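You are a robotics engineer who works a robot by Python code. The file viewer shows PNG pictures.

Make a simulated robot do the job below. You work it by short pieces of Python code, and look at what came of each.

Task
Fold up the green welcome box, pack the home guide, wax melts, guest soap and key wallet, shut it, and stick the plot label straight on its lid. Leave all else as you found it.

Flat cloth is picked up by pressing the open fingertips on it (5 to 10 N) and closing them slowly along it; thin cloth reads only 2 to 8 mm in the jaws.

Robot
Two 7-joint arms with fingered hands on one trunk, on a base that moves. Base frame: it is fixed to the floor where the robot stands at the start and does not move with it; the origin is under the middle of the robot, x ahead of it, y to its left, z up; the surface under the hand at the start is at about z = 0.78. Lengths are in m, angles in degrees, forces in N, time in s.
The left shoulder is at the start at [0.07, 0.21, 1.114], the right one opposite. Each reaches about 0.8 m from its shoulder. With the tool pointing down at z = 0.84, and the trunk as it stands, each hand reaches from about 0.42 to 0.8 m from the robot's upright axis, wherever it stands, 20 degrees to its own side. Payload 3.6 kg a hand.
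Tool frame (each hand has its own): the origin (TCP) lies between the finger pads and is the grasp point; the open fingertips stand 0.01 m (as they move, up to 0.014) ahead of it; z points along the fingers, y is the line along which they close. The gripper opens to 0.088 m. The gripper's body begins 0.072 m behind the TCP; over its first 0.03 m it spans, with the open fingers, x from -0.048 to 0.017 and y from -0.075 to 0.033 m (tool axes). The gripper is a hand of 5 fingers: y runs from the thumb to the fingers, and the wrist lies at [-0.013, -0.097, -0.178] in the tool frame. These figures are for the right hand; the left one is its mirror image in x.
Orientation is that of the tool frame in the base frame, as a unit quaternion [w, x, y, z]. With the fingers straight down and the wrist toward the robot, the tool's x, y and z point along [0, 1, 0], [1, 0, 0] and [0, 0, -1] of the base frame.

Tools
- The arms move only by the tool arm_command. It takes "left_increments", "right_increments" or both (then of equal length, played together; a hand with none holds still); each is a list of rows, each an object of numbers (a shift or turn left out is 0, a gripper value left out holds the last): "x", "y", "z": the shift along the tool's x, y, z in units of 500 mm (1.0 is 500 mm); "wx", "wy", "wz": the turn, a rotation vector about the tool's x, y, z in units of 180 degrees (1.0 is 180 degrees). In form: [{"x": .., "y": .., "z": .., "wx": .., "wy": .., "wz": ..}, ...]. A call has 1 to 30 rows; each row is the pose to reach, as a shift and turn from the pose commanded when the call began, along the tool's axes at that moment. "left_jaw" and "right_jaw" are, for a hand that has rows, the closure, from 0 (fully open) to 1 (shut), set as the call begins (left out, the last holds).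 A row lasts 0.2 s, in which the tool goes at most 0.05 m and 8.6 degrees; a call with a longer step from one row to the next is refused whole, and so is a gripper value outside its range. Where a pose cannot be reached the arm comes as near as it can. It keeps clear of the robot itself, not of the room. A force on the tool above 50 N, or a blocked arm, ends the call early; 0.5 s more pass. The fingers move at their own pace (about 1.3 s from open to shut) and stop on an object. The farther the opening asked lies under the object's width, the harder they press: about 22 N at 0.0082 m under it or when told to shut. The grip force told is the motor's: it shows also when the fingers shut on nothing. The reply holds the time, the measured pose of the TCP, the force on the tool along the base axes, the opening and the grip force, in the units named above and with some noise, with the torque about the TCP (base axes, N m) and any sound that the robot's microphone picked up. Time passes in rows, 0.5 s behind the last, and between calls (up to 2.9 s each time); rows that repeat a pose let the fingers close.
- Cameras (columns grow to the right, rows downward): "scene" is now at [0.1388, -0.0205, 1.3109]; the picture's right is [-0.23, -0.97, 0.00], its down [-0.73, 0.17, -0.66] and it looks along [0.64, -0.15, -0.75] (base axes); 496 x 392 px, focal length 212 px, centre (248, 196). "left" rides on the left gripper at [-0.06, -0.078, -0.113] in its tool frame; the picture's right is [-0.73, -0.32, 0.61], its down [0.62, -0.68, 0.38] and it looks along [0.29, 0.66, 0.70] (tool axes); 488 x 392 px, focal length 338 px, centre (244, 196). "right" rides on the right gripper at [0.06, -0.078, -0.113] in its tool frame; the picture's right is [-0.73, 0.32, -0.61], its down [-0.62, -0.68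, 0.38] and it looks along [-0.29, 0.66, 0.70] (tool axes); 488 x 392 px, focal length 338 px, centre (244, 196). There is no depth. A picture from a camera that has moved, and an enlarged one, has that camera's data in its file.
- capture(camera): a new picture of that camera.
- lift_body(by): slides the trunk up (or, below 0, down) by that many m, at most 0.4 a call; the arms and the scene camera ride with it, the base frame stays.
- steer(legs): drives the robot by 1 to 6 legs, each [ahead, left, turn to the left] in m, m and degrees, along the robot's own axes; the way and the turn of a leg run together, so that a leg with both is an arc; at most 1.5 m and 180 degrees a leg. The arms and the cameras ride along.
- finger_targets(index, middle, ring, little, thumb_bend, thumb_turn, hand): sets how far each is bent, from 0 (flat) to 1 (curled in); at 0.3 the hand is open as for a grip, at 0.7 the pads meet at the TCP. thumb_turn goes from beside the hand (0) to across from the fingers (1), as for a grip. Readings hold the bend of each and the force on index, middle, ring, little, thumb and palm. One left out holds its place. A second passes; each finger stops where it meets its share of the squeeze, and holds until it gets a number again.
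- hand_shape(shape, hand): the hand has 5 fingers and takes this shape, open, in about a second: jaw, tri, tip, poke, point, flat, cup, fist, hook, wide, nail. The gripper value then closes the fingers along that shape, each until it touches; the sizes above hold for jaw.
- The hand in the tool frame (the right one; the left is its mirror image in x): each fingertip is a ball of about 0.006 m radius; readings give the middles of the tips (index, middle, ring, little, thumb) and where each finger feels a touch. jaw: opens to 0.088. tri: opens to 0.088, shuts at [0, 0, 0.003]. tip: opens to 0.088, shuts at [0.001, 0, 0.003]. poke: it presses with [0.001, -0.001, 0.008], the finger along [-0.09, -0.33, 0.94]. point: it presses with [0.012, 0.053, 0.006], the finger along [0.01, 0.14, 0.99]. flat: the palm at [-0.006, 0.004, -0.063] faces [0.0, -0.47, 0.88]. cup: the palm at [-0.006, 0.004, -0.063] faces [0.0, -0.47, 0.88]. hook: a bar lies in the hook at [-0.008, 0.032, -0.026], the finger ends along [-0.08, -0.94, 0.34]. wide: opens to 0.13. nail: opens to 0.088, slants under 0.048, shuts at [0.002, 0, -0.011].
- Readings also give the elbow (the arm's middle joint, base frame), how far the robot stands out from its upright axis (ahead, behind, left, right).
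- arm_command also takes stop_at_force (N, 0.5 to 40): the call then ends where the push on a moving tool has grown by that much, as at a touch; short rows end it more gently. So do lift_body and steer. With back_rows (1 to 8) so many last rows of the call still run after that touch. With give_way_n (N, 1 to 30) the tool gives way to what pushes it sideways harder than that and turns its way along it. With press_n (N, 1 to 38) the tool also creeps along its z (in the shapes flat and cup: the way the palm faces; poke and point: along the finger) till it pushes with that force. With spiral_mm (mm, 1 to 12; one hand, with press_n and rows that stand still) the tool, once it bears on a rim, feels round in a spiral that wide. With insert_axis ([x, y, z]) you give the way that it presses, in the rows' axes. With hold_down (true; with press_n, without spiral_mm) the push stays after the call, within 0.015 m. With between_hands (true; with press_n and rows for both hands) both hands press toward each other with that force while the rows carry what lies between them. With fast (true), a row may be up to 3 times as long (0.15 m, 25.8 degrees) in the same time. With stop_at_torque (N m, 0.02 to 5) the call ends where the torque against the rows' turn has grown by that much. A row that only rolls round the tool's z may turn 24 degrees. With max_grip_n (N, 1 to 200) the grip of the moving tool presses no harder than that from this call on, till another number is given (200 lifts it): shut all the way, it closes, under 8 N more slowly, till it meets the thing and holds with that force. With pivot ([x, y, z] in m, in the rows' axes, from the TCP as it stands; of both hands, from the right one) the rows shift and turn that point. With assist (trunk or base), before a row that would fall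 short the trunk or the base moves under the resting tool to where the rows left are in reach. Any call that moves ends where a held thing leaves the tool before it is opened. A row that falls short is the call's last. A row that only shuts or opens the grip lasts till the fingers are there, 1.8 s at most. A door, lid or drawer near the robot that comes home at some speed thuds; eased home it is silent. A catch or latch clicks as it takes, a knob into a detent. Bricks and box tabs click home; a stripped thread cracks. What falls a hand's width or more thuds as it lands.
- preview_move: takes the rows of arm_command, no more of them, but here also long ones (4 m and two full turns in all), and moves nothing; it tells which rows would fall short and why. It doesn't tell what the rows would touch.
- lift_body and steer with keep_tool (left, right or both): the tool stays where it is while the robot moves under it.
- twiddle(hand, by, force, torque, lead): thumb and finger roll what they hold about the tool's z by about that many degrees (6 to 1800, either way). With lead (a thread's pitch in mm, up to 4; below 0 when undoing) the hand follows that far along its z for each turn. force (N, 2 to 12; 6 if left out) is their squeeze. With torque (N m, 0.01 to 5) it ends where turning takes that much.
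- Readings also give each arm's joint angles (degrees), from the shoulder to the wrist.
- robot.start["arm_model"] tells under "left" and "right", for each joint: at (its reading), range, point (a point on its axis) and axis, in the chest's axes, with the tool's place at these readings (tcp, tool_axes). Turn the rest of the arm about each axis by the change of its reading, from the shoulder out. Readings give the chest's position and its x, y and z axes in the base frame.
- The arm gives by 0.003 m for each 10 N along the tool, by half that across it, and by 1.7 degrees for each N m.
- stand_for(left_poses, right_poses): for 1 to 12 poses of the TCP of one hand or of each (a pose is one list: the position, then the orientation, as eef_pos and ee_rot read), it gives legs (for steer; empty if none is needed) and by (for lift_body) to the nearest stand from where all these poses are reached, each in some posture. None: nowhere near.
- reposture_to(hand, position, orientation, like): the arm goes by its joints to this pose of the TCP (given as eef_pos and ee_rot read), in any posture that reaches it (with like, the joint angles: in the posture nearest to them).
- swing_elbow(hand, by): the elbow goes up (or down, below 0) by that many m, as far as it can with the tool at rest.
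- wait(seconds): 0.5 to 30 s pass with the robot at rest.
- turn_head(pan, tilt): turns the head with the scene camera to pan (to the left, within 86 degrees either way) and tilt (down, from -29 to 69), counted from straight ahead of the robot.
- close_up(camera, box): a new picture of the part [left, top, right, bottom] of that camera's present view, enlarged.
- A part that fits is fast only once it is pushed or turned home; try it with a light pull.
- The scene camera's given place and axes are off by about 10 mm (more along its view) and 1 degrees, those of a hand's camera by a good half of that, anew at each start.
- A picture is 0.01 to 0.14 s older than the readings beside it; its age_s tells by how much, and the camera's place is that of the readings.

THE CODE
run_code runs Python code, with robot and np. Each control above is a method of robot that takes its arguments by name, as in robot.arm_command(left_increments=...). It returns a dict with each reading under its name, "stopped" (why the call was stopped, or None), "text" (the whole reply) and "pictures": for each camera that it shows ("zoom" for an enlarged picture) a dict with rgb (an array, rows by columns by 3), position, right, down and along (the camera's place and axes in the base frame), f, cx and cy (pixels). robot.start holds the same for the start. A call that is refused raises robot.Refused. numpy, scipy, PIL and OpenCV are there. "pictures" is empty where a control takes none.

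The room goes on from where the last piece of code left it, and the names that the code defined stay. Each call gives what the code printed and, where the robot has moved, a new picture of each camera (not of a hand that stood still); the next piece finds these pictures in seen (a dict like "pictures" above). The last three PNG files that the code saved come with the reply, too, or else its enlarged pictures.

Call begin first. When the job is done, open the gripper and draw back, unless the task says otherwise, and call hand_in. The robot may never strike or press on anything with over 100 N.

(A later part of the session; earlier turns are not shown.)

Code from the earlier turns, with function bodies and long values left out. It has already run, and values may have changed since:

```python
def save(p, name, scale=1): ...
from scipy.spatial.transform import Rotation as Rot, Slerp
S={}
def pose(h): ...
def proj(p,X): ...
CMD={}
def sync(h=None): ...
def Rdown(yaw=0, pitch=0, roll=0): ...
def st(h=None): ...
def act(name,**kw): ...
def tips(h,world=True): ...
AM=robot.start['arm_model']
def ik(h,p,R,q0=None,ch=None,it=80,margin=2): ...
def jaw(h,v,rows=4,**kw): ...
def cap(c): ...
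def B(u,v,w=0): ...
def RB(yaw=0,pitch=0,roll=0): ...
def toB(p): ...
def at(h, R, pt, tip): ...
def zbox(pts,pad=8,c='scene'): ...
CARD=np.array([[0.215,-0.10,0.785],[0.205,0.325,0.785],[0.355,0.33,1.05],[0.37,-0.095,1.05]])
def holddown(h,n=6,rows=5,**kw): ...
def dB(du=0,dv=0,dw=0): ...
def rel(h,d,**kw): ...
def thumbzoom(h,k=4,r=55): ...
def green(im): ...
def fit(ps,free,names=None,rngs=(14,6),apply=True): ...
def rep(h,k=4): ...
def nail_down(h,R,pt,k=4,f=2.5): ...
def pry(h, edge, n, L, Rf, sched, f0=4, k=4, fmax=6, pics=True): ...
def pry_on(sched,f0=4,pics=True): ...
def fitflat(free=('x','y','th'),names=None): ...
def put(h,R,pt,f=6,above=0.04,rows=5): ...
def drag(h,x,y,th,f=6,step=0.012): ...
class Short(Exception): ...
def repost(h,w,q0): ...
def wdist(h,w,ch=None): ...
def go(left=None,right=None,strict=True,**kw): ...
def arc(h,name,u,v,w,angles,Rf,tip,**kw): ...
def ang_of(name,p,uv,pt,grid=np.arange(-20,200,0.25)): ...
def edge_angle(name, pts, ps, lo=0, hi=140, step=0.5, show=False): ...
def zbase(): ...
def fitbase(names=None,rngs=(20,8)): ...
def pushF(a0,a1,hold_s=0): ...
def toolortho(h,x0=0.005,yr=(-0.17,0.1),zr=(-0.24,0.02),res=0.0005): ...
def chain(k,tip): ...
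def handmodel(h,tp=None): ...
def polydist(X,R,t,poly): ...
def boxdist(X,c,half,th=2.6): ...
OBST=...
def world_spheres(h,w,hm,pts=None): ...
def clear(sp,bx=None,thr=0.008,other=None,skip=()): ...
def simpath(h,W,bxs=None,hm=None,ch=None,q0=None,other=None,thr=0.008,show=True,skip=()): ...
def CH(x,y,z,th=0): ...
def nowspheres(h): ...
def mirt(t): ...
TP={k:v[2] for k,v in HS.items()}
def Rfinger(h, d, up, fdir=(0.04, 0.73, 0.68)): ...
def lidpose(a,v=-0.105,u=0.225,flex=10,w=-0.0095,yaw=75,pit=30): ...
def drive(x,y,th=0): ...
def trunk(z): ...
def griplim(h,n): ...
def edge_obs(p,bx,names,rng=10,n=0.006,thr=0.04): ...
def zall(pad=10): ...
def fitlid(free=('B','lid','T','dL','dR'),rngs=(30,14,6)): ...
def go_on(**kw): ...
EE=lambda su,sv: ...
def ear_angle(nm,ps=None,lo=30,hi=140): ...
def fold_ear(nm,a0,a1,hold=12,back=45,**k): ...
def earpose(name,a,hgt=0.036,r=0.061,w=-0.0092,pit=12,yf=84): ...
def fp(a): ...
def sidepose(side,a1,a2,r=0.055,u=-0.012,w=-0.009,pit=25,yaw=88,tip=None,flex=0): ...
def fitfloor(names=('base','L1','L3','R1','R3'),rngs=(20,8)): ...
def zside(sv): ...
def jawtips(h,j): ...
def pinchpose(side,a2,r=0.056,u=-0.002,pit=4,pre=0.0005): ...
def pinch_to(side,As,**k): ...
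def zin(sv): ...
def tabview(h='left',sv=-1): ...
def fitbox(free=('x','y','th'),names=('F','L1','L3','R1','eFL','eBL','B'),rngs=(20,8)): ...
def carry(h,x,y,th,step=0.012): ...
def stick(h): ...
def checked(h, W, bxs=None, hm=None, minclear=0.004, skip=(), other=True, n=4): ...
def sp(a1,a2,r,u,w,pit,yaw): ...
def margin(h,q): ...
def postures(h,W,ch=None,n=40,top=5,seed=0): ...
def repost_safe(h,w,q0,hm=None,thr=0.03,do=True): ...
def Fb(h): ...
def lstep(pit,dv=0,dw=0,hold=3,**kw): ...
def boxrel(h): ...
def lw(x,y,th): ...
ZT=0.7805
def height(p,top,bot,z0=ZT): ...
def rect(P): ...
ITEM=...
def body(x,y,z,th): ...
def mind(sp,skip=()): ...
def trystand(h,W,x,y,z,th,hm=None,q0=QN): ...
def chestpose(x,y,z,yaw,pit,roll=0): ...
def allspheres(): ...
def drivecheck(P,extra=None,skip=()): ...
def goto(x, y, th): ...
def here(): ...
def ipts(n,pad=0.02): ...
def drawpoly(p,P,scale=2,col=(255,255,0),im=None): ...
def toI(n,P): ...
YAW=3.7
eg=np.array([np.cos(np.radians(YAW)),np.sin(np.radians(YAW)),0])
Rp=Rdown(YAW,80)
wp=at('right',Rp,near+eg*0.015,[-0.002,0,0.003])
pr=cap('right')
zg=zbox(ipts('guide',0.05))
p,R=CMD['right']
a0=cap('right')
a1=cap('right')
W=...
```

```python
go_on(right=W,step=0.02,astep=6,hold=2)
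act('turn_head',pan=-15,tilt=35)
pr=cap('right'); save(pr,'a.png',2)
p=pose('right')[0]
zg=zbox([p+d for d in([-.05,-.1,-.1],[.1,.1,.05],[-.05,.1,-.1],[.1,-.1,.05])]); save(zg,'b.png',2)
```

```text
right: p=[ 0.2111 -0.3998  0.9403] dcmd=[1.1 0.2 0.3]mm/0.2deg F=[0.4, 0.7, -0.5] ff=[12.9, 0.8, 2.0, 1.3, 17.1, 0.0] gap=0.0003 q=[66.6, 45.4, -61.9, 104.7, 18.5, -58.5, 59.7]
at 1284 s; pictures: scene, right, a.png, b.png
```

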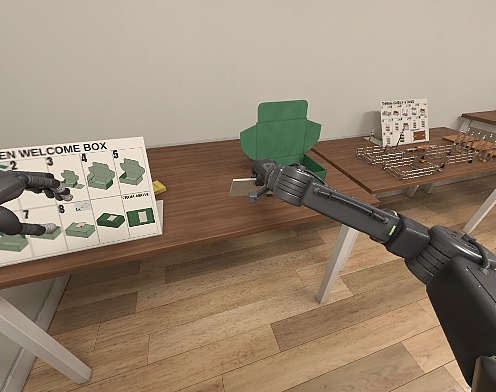

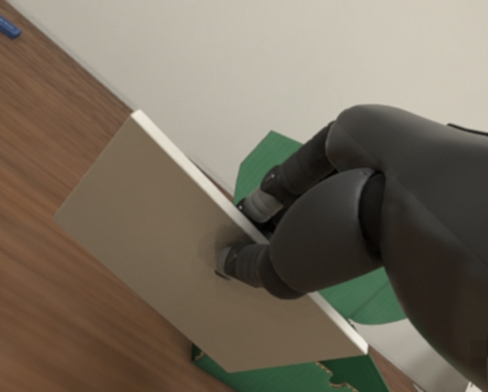

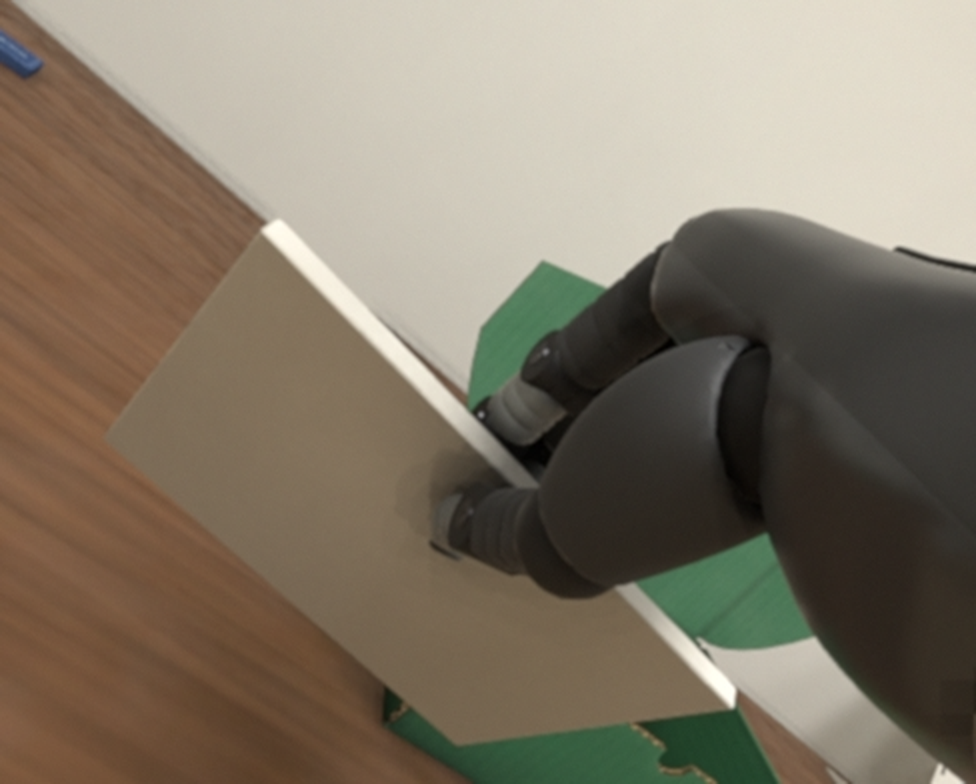

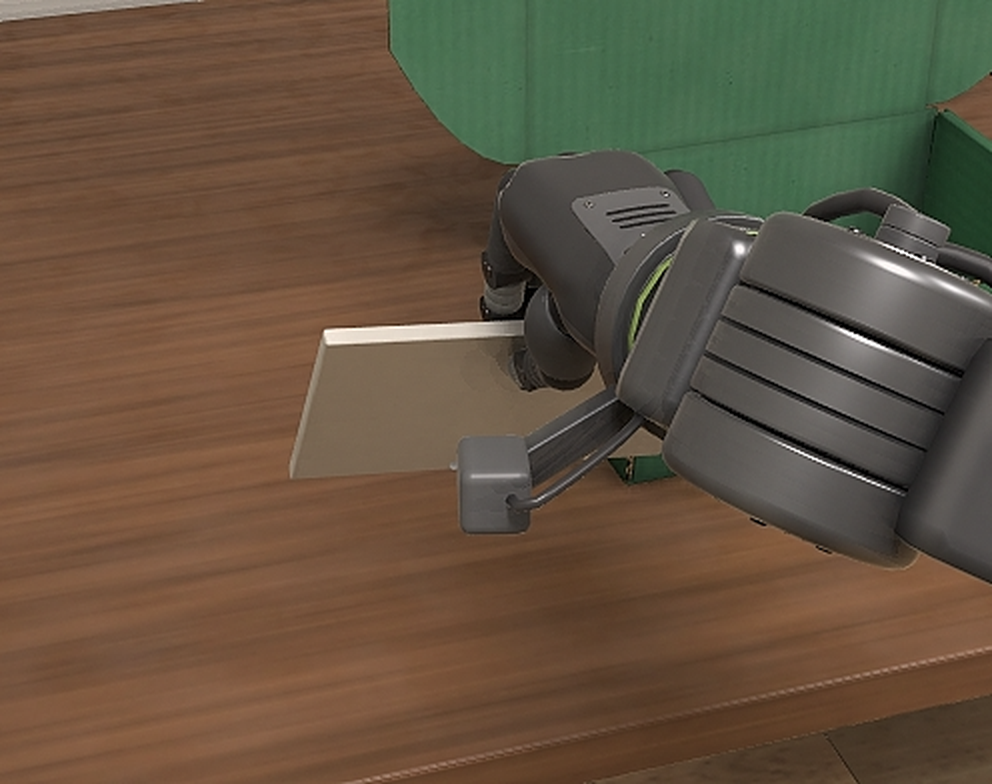

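```python
from scipy.optimize import least_squares
def pnp(p,obj,uv,R0,t0):
    def f(x):
        R=Rot.from_rotvec(x[:3]).as_matrix()@R0; return (proj(p,np.array(obj)@R.T+t0+x[3:])-np.array(uv)).ravel()
    s=least_squares(f,np.zeros(6)); return Rot.from_rotvec(s.x[:3]).as_matrix()@R0,t0+s.x[3:],np.abs(s.fun).max()
pH,RH=pose('right')
obj=[(0.074,-0.00225,0),(-0.074,-0.00225,0),(-0.074,-0.00225,0.105),(0.074,-0.00225,0.105)]
Rq,tq,e=pnp(pr,obj,np.array([(261,231),(734,708),(458,744),(104,436)])/2,RH,pH-RH[:,2]*0.015)
GR=RH.T@Rq; Gt=RH.T@(tq-pH); print(e,Gt,Rot.from_matrix(GR).as_rotvec(degrees=True))
drivecheck([(-0.45,-0.22,1.15,0),(-0.45,-0.42,1.15,0),(-0.28,-0.42,1.15,0)])
```

```text
0.8915171139059055 [-0.002   0.0024 -0.0146] [3.7947 1.3049 6.2724]
[-0.45 -0.22  1.15  0.  ] (150, '') (150, '')
[-0.45 -0.42  1.15  0.  ] (150, '') (150, '')
[-0.28 -0.42  1.15  0.  ] (124.0, 'T/Rmiddle2:124') (150, '')
at 1284 s; pictures: none, as the robot has not moved
```

```python
act('lift_body',by=0.08)
goto(-0.45,-0.42,0); goto(-0.24,-0.42,0)
act('turn_head',pan=-15,tilt=45)
fitbox(names=('F','L1','L3','B','lid','dL','T'))
def gpose(a,uf=0.062,v=0.022,lift=0.0):
    Rg_=RB(0,90-a); far=B(uf,v,lift)           # underside far edge
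    t=far-Rg_@[0,-0.00225,0.105]; R=Rg_@GR.T
    return (t-R@Gt,R)
As=[65,60,55,50,45,40,35,30]
simpath('right',[gpose(65,0.04,lift=0.1)]+[gpose(a) for a in As],thr=0.02,skip=('table',))
pr=cap('right'); pH,RH=pose('right'); save(drawpoly(pr,(np.array(obj)@GR.T+Gt)@RH.T+pH),'a.png',1)
```

```text
at [-0.4516 -0.4189  1.1293] -0.5
at [-0.2405 -0.4209  1.1291] -0.1
fit 303 pts, med 0.44 {'x': 0.4228, 'y': -0.6084, 'th': 4.1}
0 [ 66  43 -67  99  23 -53  53] e=0 
1 [ 57  38 -69  86  10 -42  59] e=0 
2 [ 52  39 -66  89  -1 -40  65] e=0 
3 [ 47  39 -63  90 -12 -39  71] e=0 
4 [ 42  38 -59  91 -24 -37  77] e=0 F/ring_:18
5 [ 36  36 -55  90 -37 -34  84] e=0 F/palm:9 F/ring_:14 F/thumb0:7
6 [ 31  34 -51  89 -52 -32  92] e=0 F/palm:1 F/ring_:15 F/thumb0:-8
7 [ 26  32 -47  86 -69 -31 104] e=0 F/palm:-6 F/thumb0:-13
8 [ 25  30 -47  83 -86 -33 117] e=0 F/index0:20 F/little0:12 F/palm:-11 F/thumb0:-9
at 1292 s; pictures: scene, right, left, a.png
```

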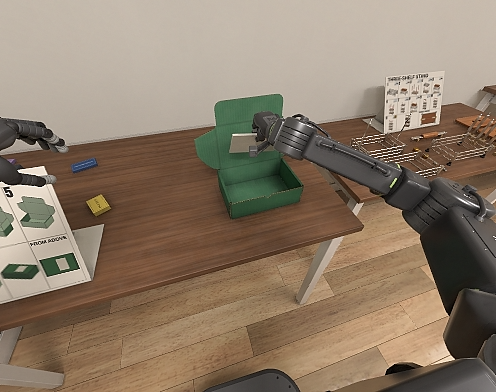

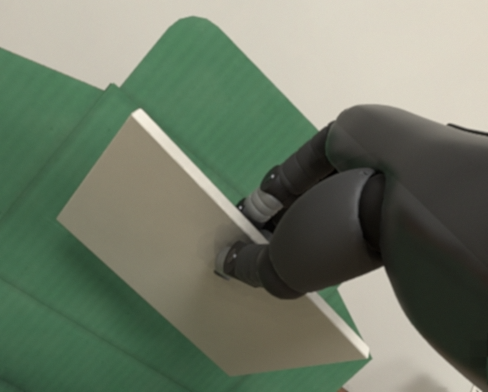

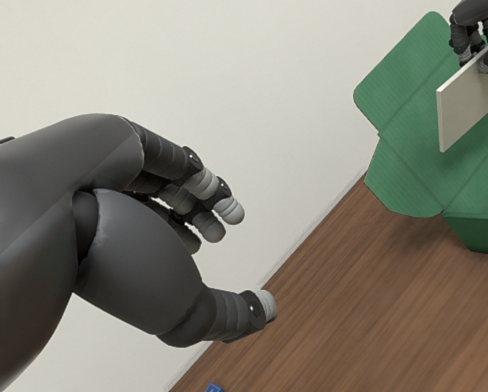

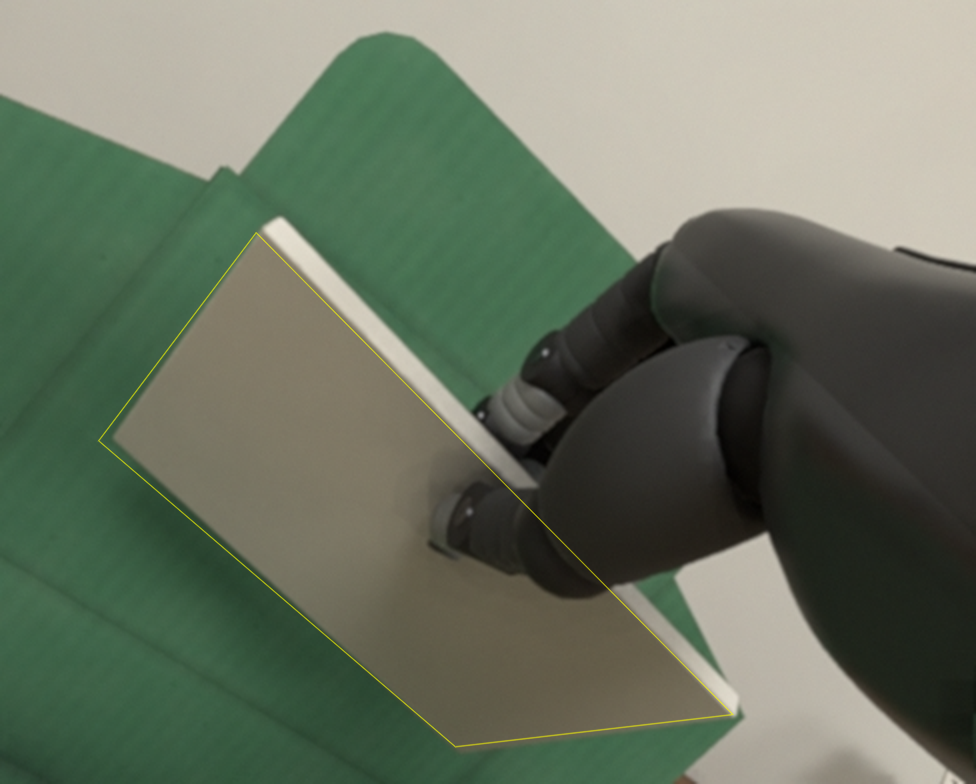

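```python
UF=0.075
simpath('right',[gpose(65,0.05,lift=0.1),gpose(60,UF-0.005,lift=0.02),gpose(55,UF),gpose(50,UF),gpose(45,UF)],thr=0.02,skip=('table',))
tp=np.array(TP['jaw'],float).copy(); tp[:4,1]+=0.006; tp[4]=S['right_fingertips'][4]
hmT=handmodel('right',tp); th_t=np.array(S['right_fingertips'][4])
def tpose(a,pit,r=0.088,du=0):
    Rg_=RB(0,90-a); pt=B(UF+du,0.022+0.002,0)-Rg_[:,2]*r-Rg_[:,1]*0.0062
    return at('right',RB(0,pit),pt,th_t)
print(toB(tpose(45,41)[0]),toB(gpose(45,UF)[0]))
TW=[(45,41),(38,32),(30,24),(22,16),(16,10),(12,6)]
simpath('right',[tpose(*x) for x in TW]+[tpose(12,0,du=-0.02)],hm=hmT,thr=0.02,skip=('table',))
```

```text
0 [ 67  42 -67  96  23 -52  52] e=0 
1 [ 55  38 -67  89   3 -41  63] e=0 
2 [ 49  37 -63  87 -11 -37  70] e=0 
3 [ 43  36 -59  87 -24 -35  76] e=0 F/ring_:11
4 [ 37  35 -55  87 -37 -33  83] e=0 F/palm:6 F/ring_:3 F/thumb0:14
[0.0129 0.0236 0.0651] [0.0116 0.0235 0.0642]
0 [ 45  37 -63  89 -20 -40  82] e=0 F/ring_:12
1 [ 50  38 -67  89  -4 -44  73] e=0 F/ring_:19
2 [ 55  38 -70  87   9 -46  66] e=0 
3 [ 58  37 -73  84  22 -49  60] e=0 
4 [ 61  35 -75  80  30 -50  54] e=0 base/thumb2:20 base/thumbtip:12
5 [ 62  34 -75  77  36 -52  51] e=0 base/index2:19 base/indextip:13 base/middle2:20 base/middletip:12 base/ringtip:15 base/thumb2:14 base/thumbtip:6
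6 [ 63  34 -76  79  42 -57  48] e=0 base/index2:13 base/indextip:6 base/middle2:13 base/middletip:6 base/ring2:15 base/ringtip:8 base/thumb2:14 base/thumbtip:6
at 1292 s; pictures: none, as the robot has not moved
```

```python
go_on(right=[gpose(65,0.05,lift=0.1),gpose(58,UF-0.008,lift=0.02)],step=0.012,astep=4,hold=2,quiet=True)
pr=cap('right'); pH,RH=pose('right'); im=drawpoly(pr,(np.array(obj)@GR.T+Gt)@RH.T+pH); save(im,'a.png',1)
go_on(right=gpose(54,UF-0.002,lift=0.006),step=0.005,astep=3,hold=1,quiet=True)
r=go(right=gpose(54,UF-0.002,lift=-0.004),step=0.001,stop_at_force=1.5)
z=zbox([B(u,v,w) for u in(-.09,.09) for v in(-.13,.13) for w in(0,.1)]); save(z,'b.png',2)
print(toB(pose('right')[0]),toB(gpose(54,UF-0.002)[0]))
```

```text
> stopped in row 10 (right hand): the force on the tool changed by as much as was asked; the commanded pose now lies on the row's line, as far along as the tool got
right: p=[ 0.4424 -0.5821  0.8566] dcmd=[0. 0. 0.]mm/0.0deg F=[0.0, 0.0, -0.9] ff=[13.9, 0.8, 1.4, 0.7, 16.9, 0.0] gap=0.0003 q=[46.6, 36.9, -61.3, 88.1, -13.8, -37.0, 70.3]
[0.0215 0.0248 0.0731] [0.0205 0.0235 0.0733]
at 1300 s; pictures: scene, right, a.png, b.png
```

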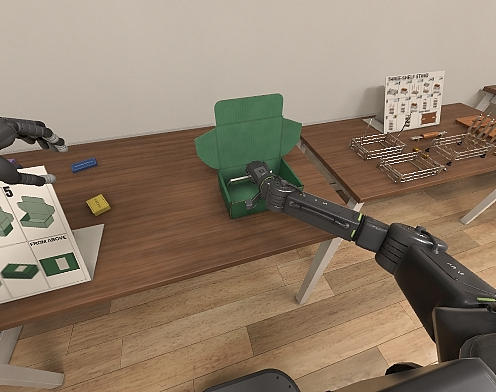

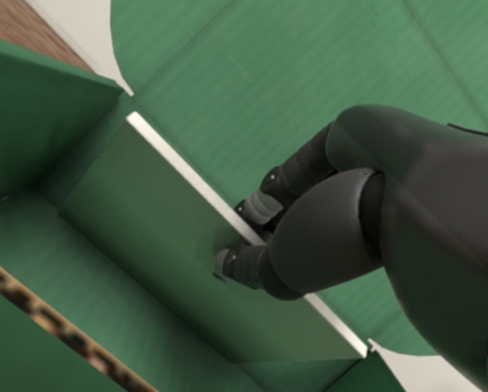

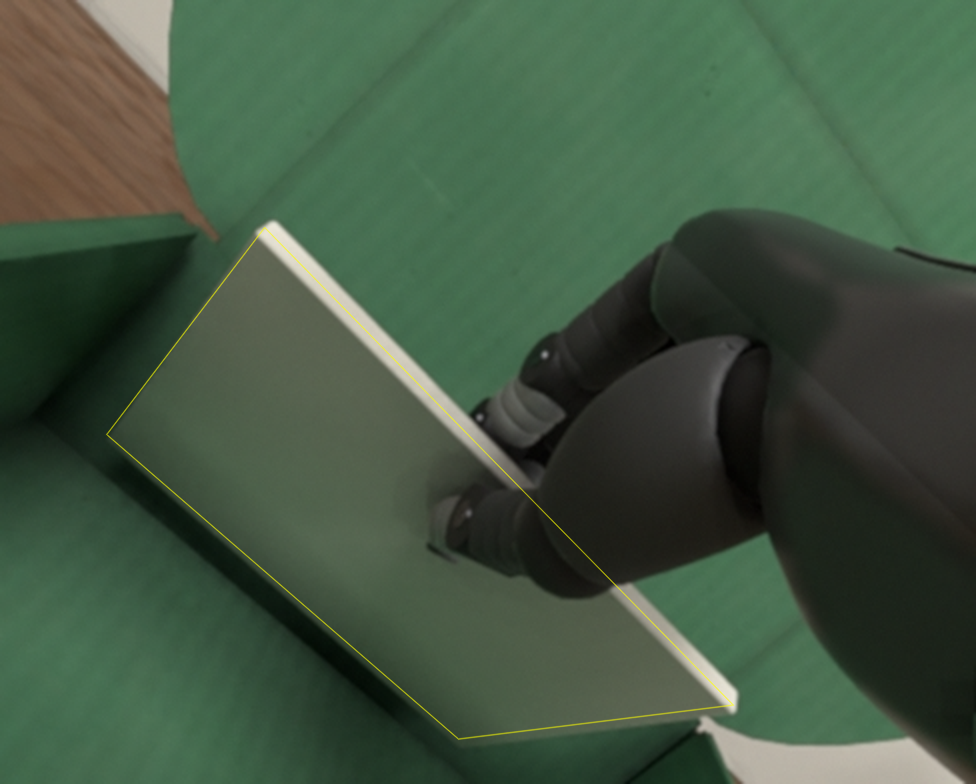

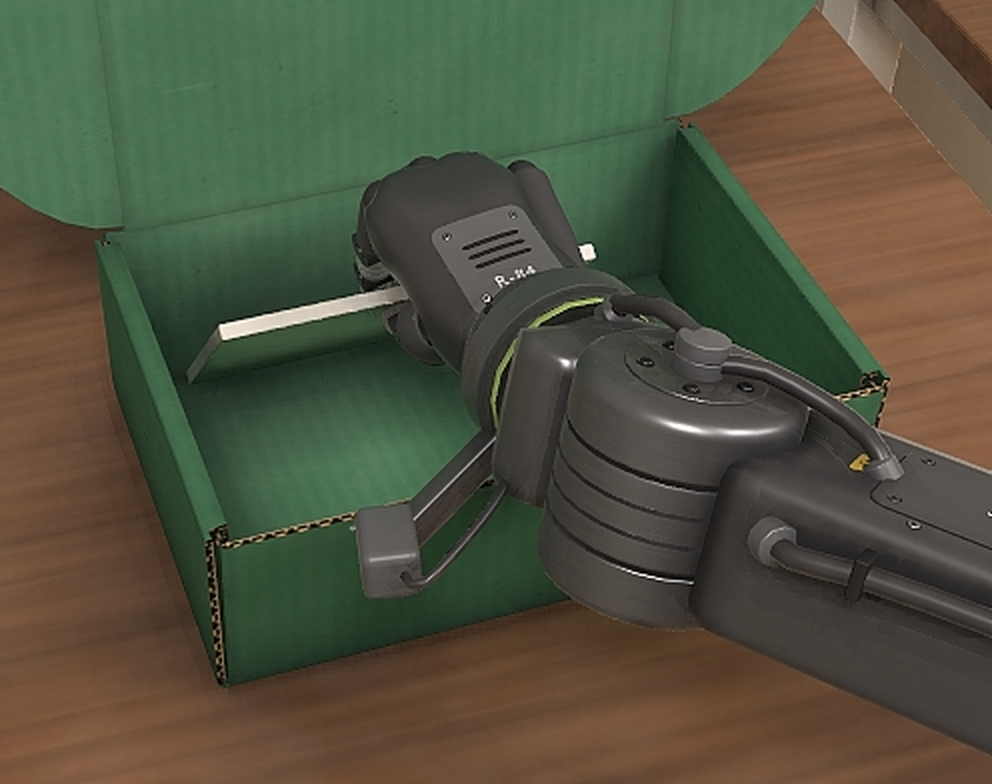

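```python
p,R=CMD['right']
go_on(right=(p+dB(0.002,0,-0.0005),R),step=0.002,hold=1,quiet=True)
act('finger_targets',index=0.27,middle=0.27,ring=0.27,little=0.27,hand='right')
st('right'); print(S['right_fingertips'],S['right_bend'])
z=zbox([B(u,v,w) for u in(-.09,.09) for v in(-.13,.13) for w in(0,.1)]); save(z,'b.png',2)
```

```text
right: p=[ 0.4461 -0.5807  0.8558] dcmd=[ 1.7052  1.2563 -0.3   ]mm/0.2deg F=[0.3, 0.2, -0.1] ff=[0.1, 0.0, 0.0, 0.0, 0.3, 0.0] gap=0.0308 q=[46.7, 36.6, -61.4, 87.4, -13.9, -36.7, 70.2]
[[0.0047, 0.037, 0.0065], [-0.0087, 0.0365, 0.007], [-0.0242, 0.0396, 0.0052], [-0.0371, 0.0359, -0.0111], [-0.0003, -0.0089, 0.0039]] [0.38, 0.41, 0.37, 0.45, 0.69, 1.0]
at 1302 s; pictures: scene, right, b.png
```

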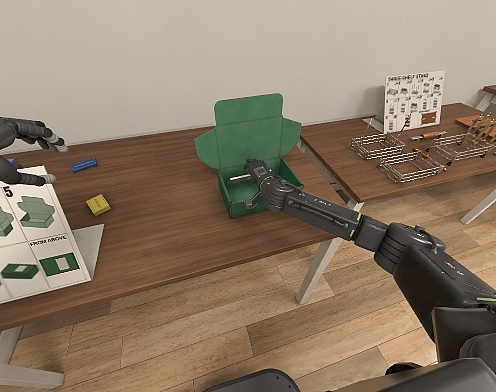

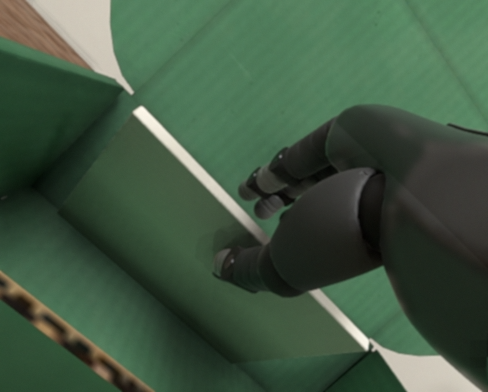

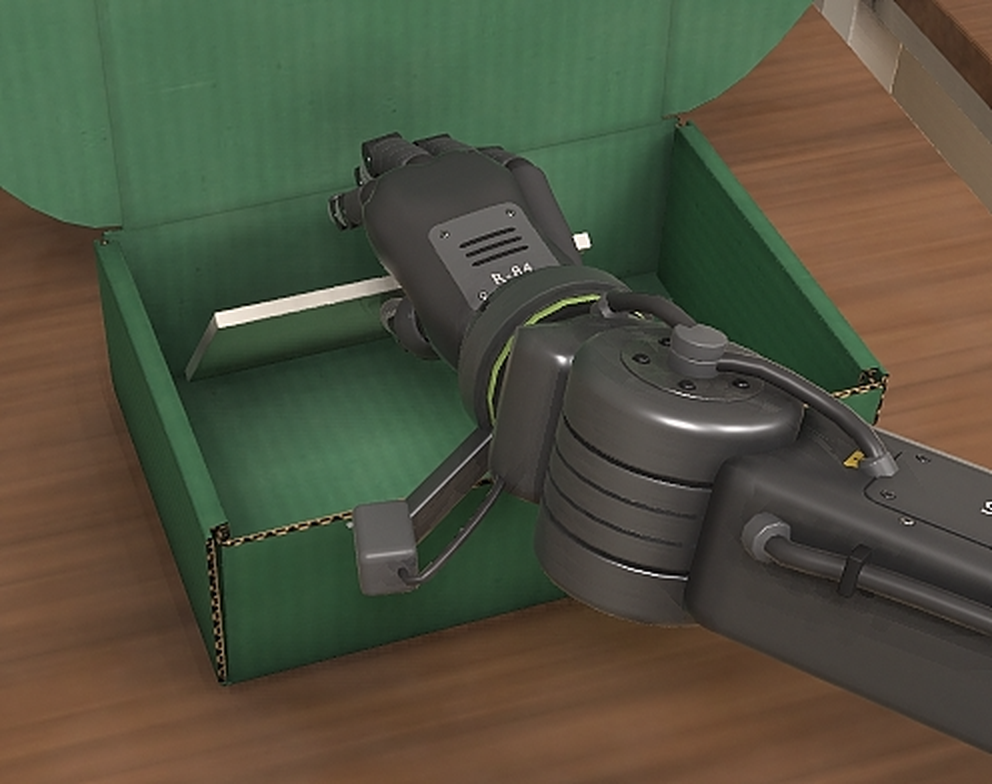

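```python
th_t=np.array(S['right_fingertips'][4])
TW=[(52,33),(45,31),(38,28),(30,22),(22,16),(15,12)]
go_on(right=[tpose(*x) for x in TW],step=0.005,astep=3,hold=2)
a0=cap('right')
go_on(right=[tpose(13,11,du=-0.012),tpose(12,10,du=-0.028)],step=0.003,astep=3,hold=2)
p,R=CMD['right']
go_on(right=[(p+dB(0.003,0,0.04),R),(p+dB(0,0,0.13),RB(0,15))],step=0.015,hold=1)
save(a0,'a.png',1)
z=zbox([B(u,v,w) for u in(-.09,.09) for v in(-.13,.13) for w in(0,.1)]); save(z,'b.png',2)
```

```text
right: p=[ 0.4168 -0.5841  0.8061] dcmd=[-0.5261  0.2853  0.1475]mm/0.1deg F=[-0.6, -0.8, 0.3] ff=[0.0, 0.0, 0.1, 0.0, 0.7, 0.1] gap=0.0402 q=[55.4, 34.8, -67.1, 82.8, 25.5, -52.3, 52.3]
right: p=[ 0.39   -0.5844  0.8005] dcmd=[ 1.1671  2.0378 -0.6179]mm/0.3deg F=[1.0, 0.1, -0.2] ff=[0.1, 0.1, 0.1, 0.1, 0.0, 0.0] gap=0.0456 q=[54.1, 38.0, -68.1, 89.3, 25.8, -55.5, 54.8]
right: p=[ 0.3896 -0.5855  0.9317] dcmd=[0.7671 0.9378 0.5821]mm/0.3deg F=[1.0, -0.8, 0.2] ff=[0.1, 0.1, 0.0, 0.1, 0.1, 0.0] gap=0.0462 q=[63.9, 42.5, -63.5, 101.3, 32.5, -67.0, 53.1]
at 1311 s; pictures: scene, right, a.png, b.png
```

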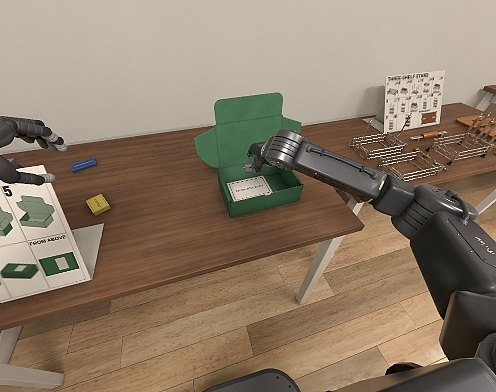

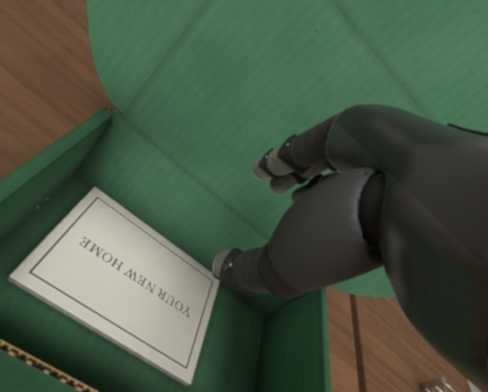

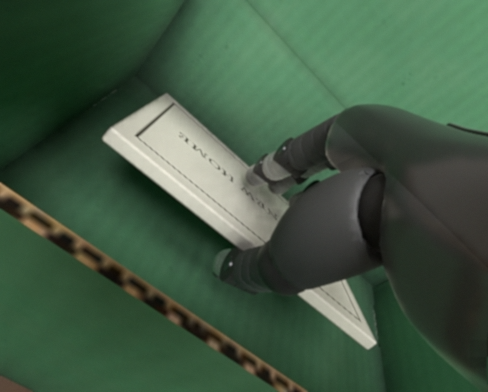

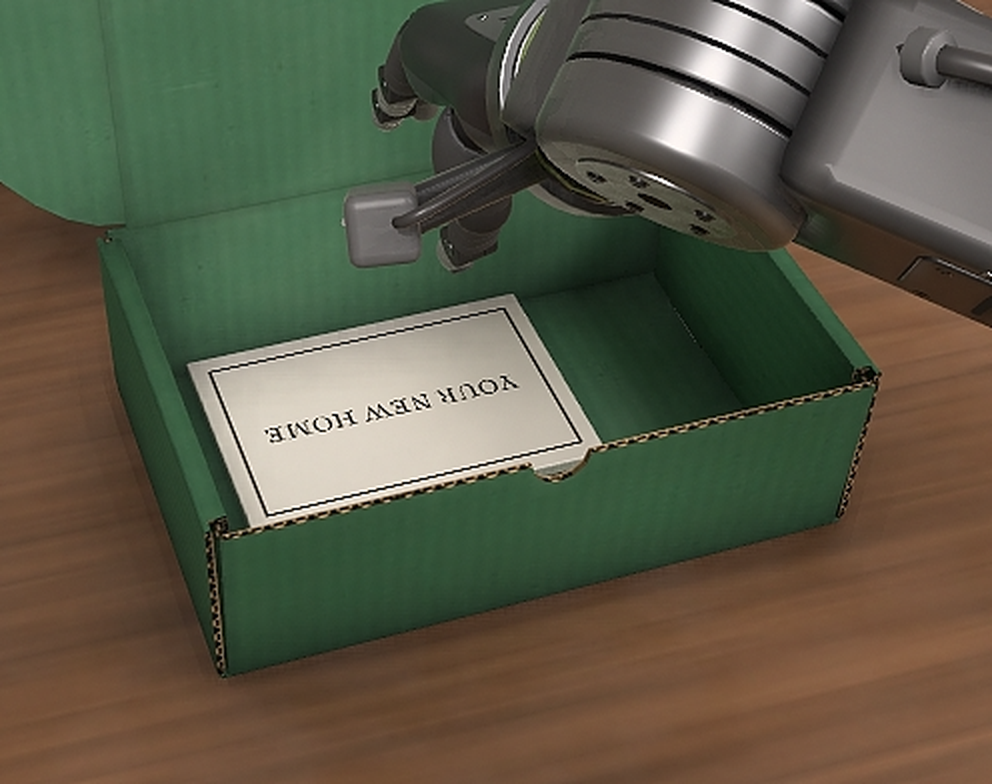

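```python
griplim('right',200); act('hand_shape',shape='jaw',hand='right')
hmL=handmodel('left',mirt(TP['jaw'])); hmR=handmodel('right',TP['jaw'])
Wx=ITEM['wax']
import itertools,time
t0=time.time(); res=[]
for roll in (-10,-20):
    R=Rdown(-92,0,roll); 
    if R[0,2]<0: R=Rdown(-92,0,-roll)
    w=(np.r_[Wx['c']-[0.006,0],ZT+0.011],R)
    for x,y,z,th in itertools.product((0.06,0.1),(0.0,0.05),(1.2,1.25),(-35,-50,-65)):
        b=mind(body(x,y,z,th))
        if b[0]<30: continue
        o=trystand('left',[w],x,y,z,th,hmL)
        if o: res.append((roll,o))
for r_ in res: print(r_)
print(time.time()-t0)
```

```text
0.5803990364074707
at 1313 s; pictures: scene, right
```

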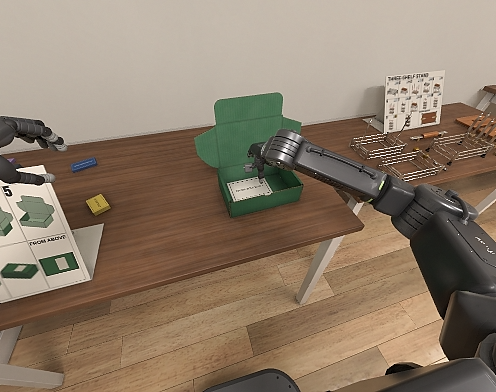

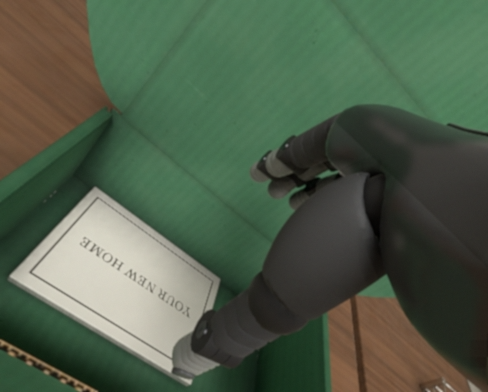

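```python
t0=time.time(); ST=[]
for x,y,z,th in itertools.product((0.04,0.07,0.1,0.13,0.16,0.19),(-0.1,-0.05,0.0,0.05,0.1,0.15,0.2),(1.15,1.2,1.26),(-75,-60,-45,-30,-15,0,15,30,45,60,75)):
    X,r,N=body(x,y,z,th); d=min((boxdist(X,*OBST[n])-r).min() for n in('table','drawers','legL','wallL'))
    if d<0.03: continue
    e1_=CARD[1]-CARD[0]; e2_=CARD[3]-CARD[0]; l1,l2=np.linalg.norm(e1_),np.linalg.norm(e2_); e1_=e1_/l1; e2_=e2_-e1_*(e2_@e1_); e2_/=np.linalg.norm(e2_)
    dc=(polydist(X,np.stack([e1_,e2_,np.cross(e1_,e2_)],1),CARD[0],[(0,0),(l1,0),(l1,l2),(0,l2)])-r).min()
    if dc<0.035: continue
    ST.append((x,y,z,th,round(d,3),round(dc,3)))
print(len(ST),time.time()-t0)
def shoulder(h,s): ch=CH(*s[:4]); return ch[0]+ch[1]@[0.0673,0.21*(1 if h=='left' else -1),0]
def wrist(h,w): return w[0]+w[1]@np.array([0.013 if h=='left' else -0.013,-0.097,-0.178])
for h,yaw in(('left',-92),('right',88),('left',88),('right',-92)):
  for roll in (10,25):
    R=Rdown(yaw,0,roll)
    if R[0,2]<0: R=Rdown(yaw,0,-roll)
    w=(np.r_[Wx['c']-[0.006,0],ZT+0.011],R)
    L=sorted([(round(np.linalg.norm(wrist(h,w)-shoulder(h,s)),3),s) for s in ST])[:4]
    print(h,yaw,roll,wrist(h,w)); 
    for l in L: print('   ',l)
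```

```text
253 1.2623584270477295
left -92 10 [0.7973 0.4706 0.9691]
    (np.float64(0.623), (0.13, 0.1, 1.2, -15, np.float64(0.042), np.float64(0.038)))
    (np.float64(0.636), (0.16, 0.1, 1.2, 0, np.float64(0.037), np.float64(0.037)))
    (np.float64(0.639), (0.13, 0.05, 1.2, -15, np.float64(0.045), np.float64(0.039)))
    (np.float64(0.642), (0.1, 0.05, 1.2, -30, np.float64(0.047), np.float64(0.048)))
left -92 25 [0.752  0.4722 0.9583]
    (np.float64(0.588), (0.13, 0.1, 1.2, -15, np.float64(0.042), np.float64(0.038)))
    (np.float64(0.6), (0.16, 0.1, 1.2, 0, np.float64(0.037), np.float64(0.037)))
    (np.float64(0.606), (0.13, 0.05, 1.2, -15, np.float64(0.045), np.float64(0.039)))
    (np.float64(0.61), (0.1, 0.05, 1.2, -30, np.float64(0.047), np.float64(0.048)))
right 88 10 [0.7905 0.2767 0.9691]
    (np.float64(0.626), (0.07, 0.0, 1.15, 60, np.float64(0.031), np.float64(0.044)))
    (np.float64(0.627), (0.04, 0.05, 1.15, 60, np.float64(0.034), np.float64(0.069)))
    (np.float64(0.643), (0.04, -0.05, 1.15, 75, np.float64(0.035), np.float64(0.07)))
    (np.float64(0.643), (0.07, 0.0, 1.2, 60, np.float64(0.031), np.float64(0.069)))
right 88 25 [0.7452 0.2783 0.9583]
    (np.float64(0.593), (0.04, 0.05, 1.15, 60, np.float64(0.034), np.float64(0.069)))
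    (np.float64(0.595), (0.07, 0.0, 1.15, 60, np.float64(0.031), np.float64(0.044)))
    (np.float64(0.611), (0.04, -0.05, 1.15, 75, np.float64(0.035), np.float64(0.07)))
    (np.float64(0.611), (0.04, 0.05, 1.2, 60, np.float64(0.034), np.float64(0.094)))
left 88 10 [0.7649 0.2776 0.9645]
    (np.float64(0.547), (0.07, 0.05, 1.15, -45, np.float64(0.034), np.float64(0.041)))
    (np.float64(0.56), (0.1, 0.05, 1.2, -30, np.float64(0.047), np.float64(0.048)))
    (np.float64(0.561), (0.07, 0.0, 1.15, -45, np.float64(0.05), np.float64(0.042)))
    (np.float64(0.566), (0.07, 0.05, 1.2, -45, np.float64(0.034), np.float64(0.066)))
left 88 25 [0.7217 0.2791 0.9473]
    (np.float64(0.515), (0.07, 0.05, 1.15, -45, np.float64(0.034), np.float64(0.041)))
    (np.float64(0.53), (0.07, 0.0, 1.15, -45, np.float64(0.05), np.float64(0.042)))
    (np.float64(0.53), (0.1, 0.05, 1.2, -30, np.float64(0.047), np.float64(0.048)))
    (np.float64(0.535), (0.07, 0.05, 1.15, -30, np.float64(0.032), np.float64(0.049)))
right -92 10 [0.7717 0.4715 0.9645]
    (np.float64(0.721), (0.04, 0.05, 1.15, 60, np.float64(0.034), np.float64(0.069)))
    (np.float64(0.734), (0.07, 0.0, 1.15, 60, np.float64(0.031), np.float64(0.044)))
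    (np.float64(0.736), (0.04, 0.05, 1.2, 60, np.float64(0.034), np.float64(0.094)))
    (np.float64(0.746), (0.04, -0.05, 1.15, 75, np.float64(0.035), np.float64(0.07)))
right -92 25 [0.7284 0.473  0.9473]
    (np.float64(0.697), (0.04, 0.05, 1.15, 60, np.float64(0.034), np.float64(0.069)))
    (np.float64(0.712), (0.07, 0.0, 1.15, 60, np.float64(0.031), np.float64(0.044)))
    (np.float64(0.713), (0.04, 0.05, 1.2, 60, np.float64(0.034), np.float64(0.094)))
    (np.float64(0.723), (0.04, -0.05, 1.15, 75, np.float64(0.035), np.float64(0.07)))
at 1313 s; pictures: none, as the robot has not moved
```

```python
def multi(h,w,s,hm,n=25,seed=0):
    rng=np.random.default_rng(seed); rg=np.array(AM[h]['range']); ch=CH(*s[:4]); out=[]
    for i in range(n):
        q0=np.array([rng.uniform(20,130),rng.uniform(10,90),rng.uniform(-140,-40),rng.uniform(40,100),rng.uniform(-160,160),rng.uniform(-70,70),rng.uniform(-170,170)])
        q,e,pts=ik(h,*w,q0=q0,ch=ch,margin=3,it=50)
        if e>0.001: continue
        X,r,N=world_spheres(h,w,hm,pts); m=np.isin(N,['fore','upper','wrist','cam','ring_'])
        out.append((round(np.minimum(q-rg[:,0],rg[:,1]-q).min()),mind((X[m],r[m],N[m])),np.round(q).astype(int).tolist(),np.round(pts[3],2).tolist()))
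    return sorted(out,key=lambda o:-min(o[0]*2,o[1][0]))
for roll in (12,20):
    R=Rdown(88,0,roll)
    if R[0,2]<0: R=Rdown(88,0,-roll)
    w=(np.r_[Wx['c']-[0.006,0],ZT+0.011],R)
    for s in[(0.07,0.02,1.2,-45),(0.1,0.04,1.22,-30),(0.13,0.05,1.24,-15)]:
        print(roll,s,round(np.linalg.norm(wrist('left',w)-shoulder('left',s)),3),mind(body(*s)))
        for o in multi('left',w,s,hmL)[:3]: print('    ',o)
```

```text
12 (0.07, 0.02, 1.2, -45) 0.569 (47.0, 'card/chest:47')
     (29, (43.0, 'disp/ring_:43'), [59, 77, -110, 49, -107, 52, -50], [0.53, 0.27, 1.14])
     (28, (42.0, 'card/upper:42'), [54, 77, -104, 49, 71, -53, 130], [0.53, 0.28, 1.14])
     (27, (41.0, 'card/upper:41'), [52, 77, -100, 49, -110, 54, -50], [0.52, 0.28, 1.14])
12 (0.1, 0.04, 1.22, -30) 0.565 (38.0, 'card/chest:38')
     (23, (43.0, 'disp/ring_:43'), [71, 57, -121, 50, 68, -58, 138], [0.53, 0.32, 1.15])
     (19, (43.0, 'disp/ring_:43'), [63, 59, -104, 51, -121, 62, -45], [0.53, 0.33, 1.13])
     (17, (43.0, 'disp/ring_:43'), [61, 60, -99, 51, -123, 64, -46], [0.52, 0.33, 1.13])
12 (0.13, 0.05, 1.24, -15) 0.582 (39.0, 'card/chest:39')
     (20, (43.0, 'disp/ring_:43'), [69, 35, -116, 40, 65, -61, 135], [0.52, 0.32, 1.13])
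     (19, (43.0, 'disp/ring_:43'), [68, 35, -115, 40, 63, -62, 135], [0.52, 0.32, 1.13])
     (18, (43.0, 'disp/ring_:43'), [73, 33, -129, 40, -106, 58, -43], [0.53, 0.31, 1.14])
20 (0.07, 0.02, 1.2, -45) 0.553 (47.0, 'card/chest:47')
     (32, (28.0, 'disp/ring_:28'), [53, 81, -105, 57, -119, 49, -34], [0.52, 0.29, 1.15])
     (33, (28.0, 'disp/ring_:28'), [60, 81, -113, 57, -117, 48, -33], [0.52, 0.29, 1.15])
     (31, (28.0, 'disp/ring_:28'), [44, 81, -93, 57, -121, 50, -35], [0.51, 0.3, 1.14])
20 (0.1, 0.04, 1.22, -30) 0.549 (38.0, 'card/chest:38')
     (22, (28.0, 'disp/ring_:28'), [62, 63, -105, 59, -129, 59, -31], [0.52, 0.34, 1.14])
     (21, (28.0, 'disp/ring_:28'), [61, 63, -103, 59, -130, 60, -32], [0.52, 0.34, 1.14])
     (19, (28.0, 'disp/ring_:28'), [74, 60, -126, 59, 59, -54, 153], [0.53, 0.33, 1.16])
20 (0.13, 0.05, 1.24, -15) 0.566 (39.0, 'card/chest:39')
     (16, (28.0, 'disp/ring_:28'), [75, 37, -131, 50, -117, 55, -27], [0.53, 0.33, 1.15])
     (18, (28.0, 'disp/ring_:28'), [64, 41, -105, 50, -133, 63, -33], [0.51, 0.35, 1.13])
     (21, (28.0, 'disp/ring_:28'), [68, 40, -115, 50, -127, 60, -31], [0.52, 0.35, 1.14])
at 1313 s; pictures: none, as the robot has not moved
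```

```python
fitbox(names=('F','L1','L3','B','lid','dL','T','R3'))
p,R=CMD['right']
go(right=(p+[-0.08,0,0.06],Rdown(15,15)),step=0.02,quiet=True)
act('lift_body',by=0.17)
wr=chestpose(0.50,-0.18,-0.08,20,15); simpath('right',[wr],thr=0.05)
go(right=wr,step=0.03)
print(here())
drivecheck([(-0.03,-0.28,1.3,0),(-0.03,-0.28,1.3,-45),(0.07,-0.15,1.3,-45),(0.07,0.02,1.3,-45),(0.07,0.02,1.2,-45)])
print(mind(body(0.07,0.02,1.3,-45)),clear(body(0.07,0.02,1.3,-45),thr=0.1))
```

```text
fit 356 pts, med 0.45 {'x': 0.4267, 'y': -0.6083, 'th': 4.0}
0 [ 71  63 -54 128  60 -71  43] e=0 
right: p=[ 0.2606 -0.5993  1.2175] dcmd=[-0.1198  0.5999  0.2   ]mm/0.0deg F=[0.4, -0.5, 1.0] ff=[0.1, 0.0, 0.0, 0.1, 0.1, 0.0] gap=0.082 q=[70.9, 62.1, -53.5, 128.5, 59.7, -72.1, 43.6]
(np.float64(-0.2396), np.float64(-0.4195), np.float64(1.2973), np.float64(-0.057295760414500616))
[-0.03 -0.28  1.3   0.  ] (140.0, 'T/Rringtip:140') (150, '')
[ -0.03  -0.28   1.3  -45.  ] (134.0, 'T/Rmiddletip:134') (150, '')
[  0.07  -0.15   1.3  -45.  ] (150, '') (57.0, 'table/col:57')
[  0.07   0.02   1.3  -45.  ] (150, '') (49.0, 'table/col:49')
[  0.07   0.02   1.2  -45.  ] (75.0, 'card/Lupper:75') (47.0, 'card/chest:47')
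(49.0, 'table/col:49') ['table/col:49', 'drawers/base:51', 'legL/base:89', 'cardback/col:99', 'card/chest:98', 'card/col:77']
at 1318 s; pictures: scene, right, left, 1252_zoom.png, 1254_zoom.png
```

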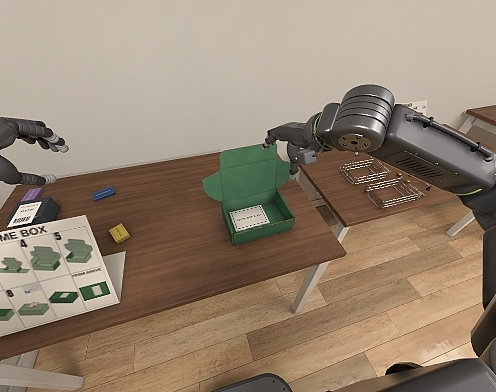

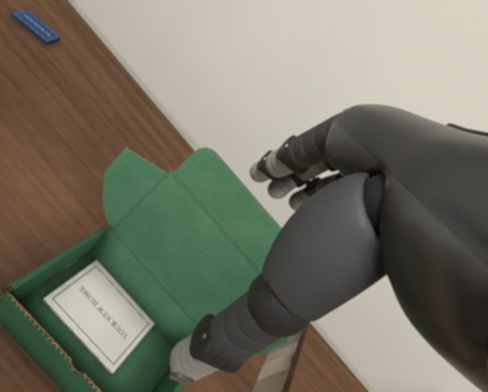

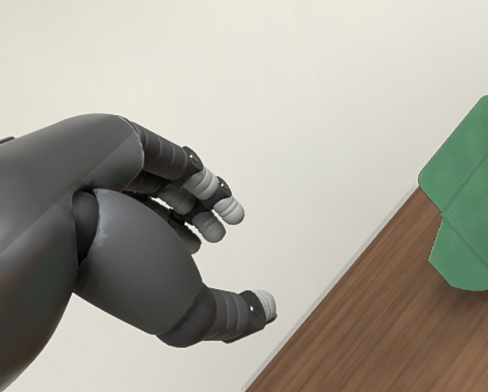

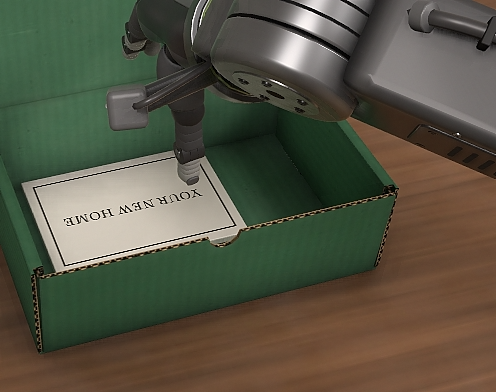

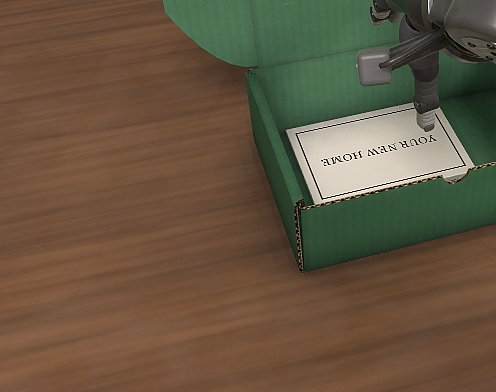

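```python
goto(-0.03,-0.28,-45)
goto(0.065,-0.12,-45)
act('turn_head',pan=60,tilt=50)
ps=cap('scene'); im=drawpoly(ps,np.array(CARD)); save(im,'a.png',1)
```

```text
at [-0.0288 -0.2797  1.2964] -45.8
at [ 0.0656 -0.1192  1.2971] -45.2
at 1330 s; pictures: scene, right, left, a.png
```

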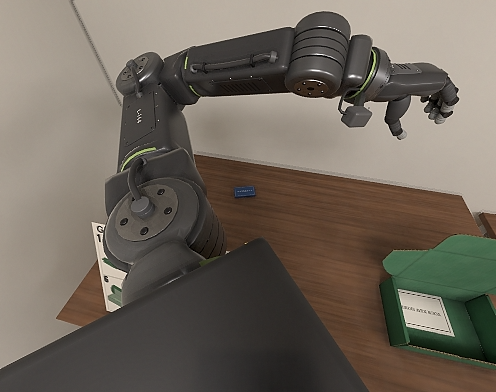

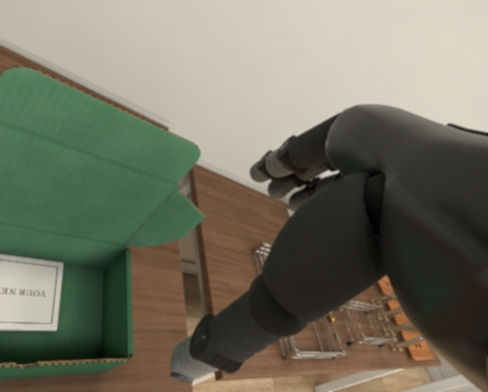

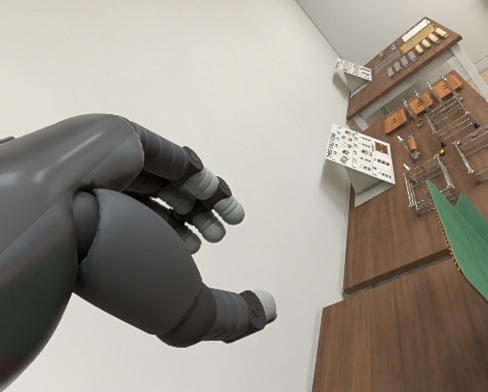

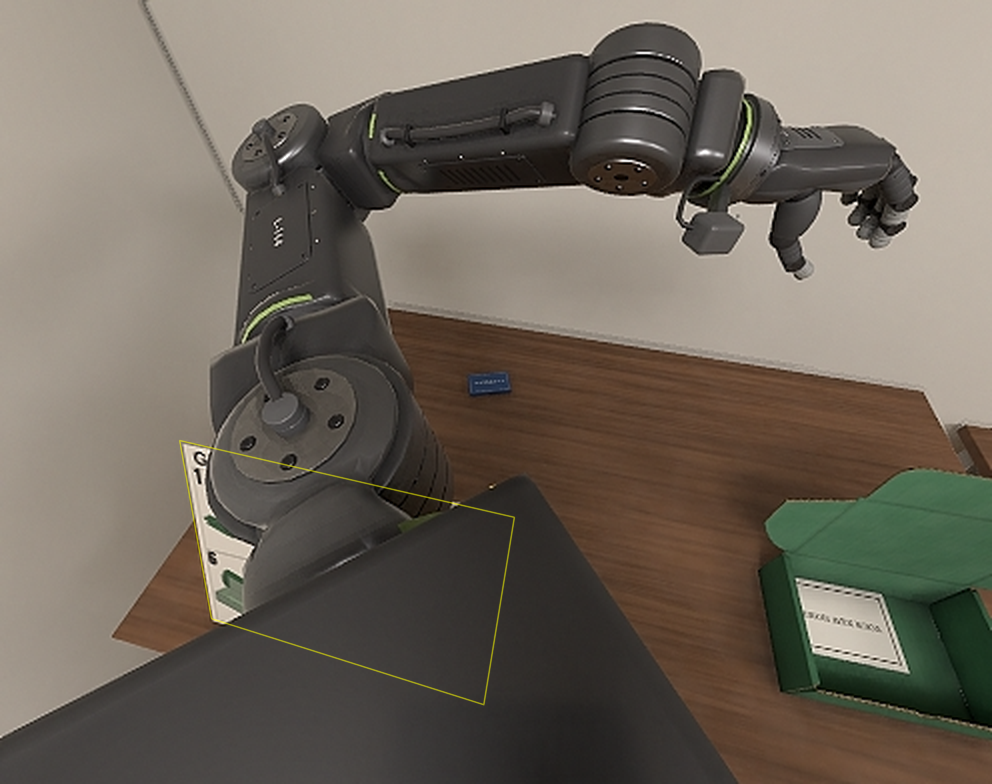

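```python
goto(0.068,0.02,-45)
sync()
def Rwax(yaw=88,pit=3,roll=12):
    R=Rdown(yaw,pit,roll)
    return R if R[0,2]>0 else Rdown(yaw,pit,-roll)
Rw=Rwax(); print(Rw)
ww=(np.r_[Wx['c']-[0.002,0],ZT+0.0115],Rw)
W=[(np.array([0.62,-0.02,1.2]),Rdown(-35,25)),(np.array([0.70,0.12,1.12]),Rdown(0,15)),(np.array([0.76,0.24,1.07]),Rdown(35,10,-5)),(np.array([0.79,0.31,1.03]),Rdown(62,6,-9)),(ww[0]+[-0.01,-0.01,0.2],Rw)]
simpath('left',W,thr=0.08); print([wdist('left',w) for w in W])
```

```text
at [0.0673 0.0182 1.2964] -45.2
[[-0.9776  0.024   0.2093]
 [ 0.0341  0.9984  0.0451]
 [-0.2079  0.0512 -0.9768]]
0 [ 74 105 -69 141  48 -52  63] e=17 
1 [ 70 111 -81 132  35 -64  86] e=0 
2 [ 70 108 -88 110  39 -69 103] e=0 
3 [ 70 101 -94  90  47 -71 117] e=0 
4 [ 69  91 -98  68  58 -73 129] e=0 
[np.float64(0.23344597044810017), np.float64(0.2978888589696797), np.float64(0.3897717678725183), np.float64(0.4623171984559465), np.float64(0.5275649240877878)]
at 1334 s; pictures: scene, right, left
```

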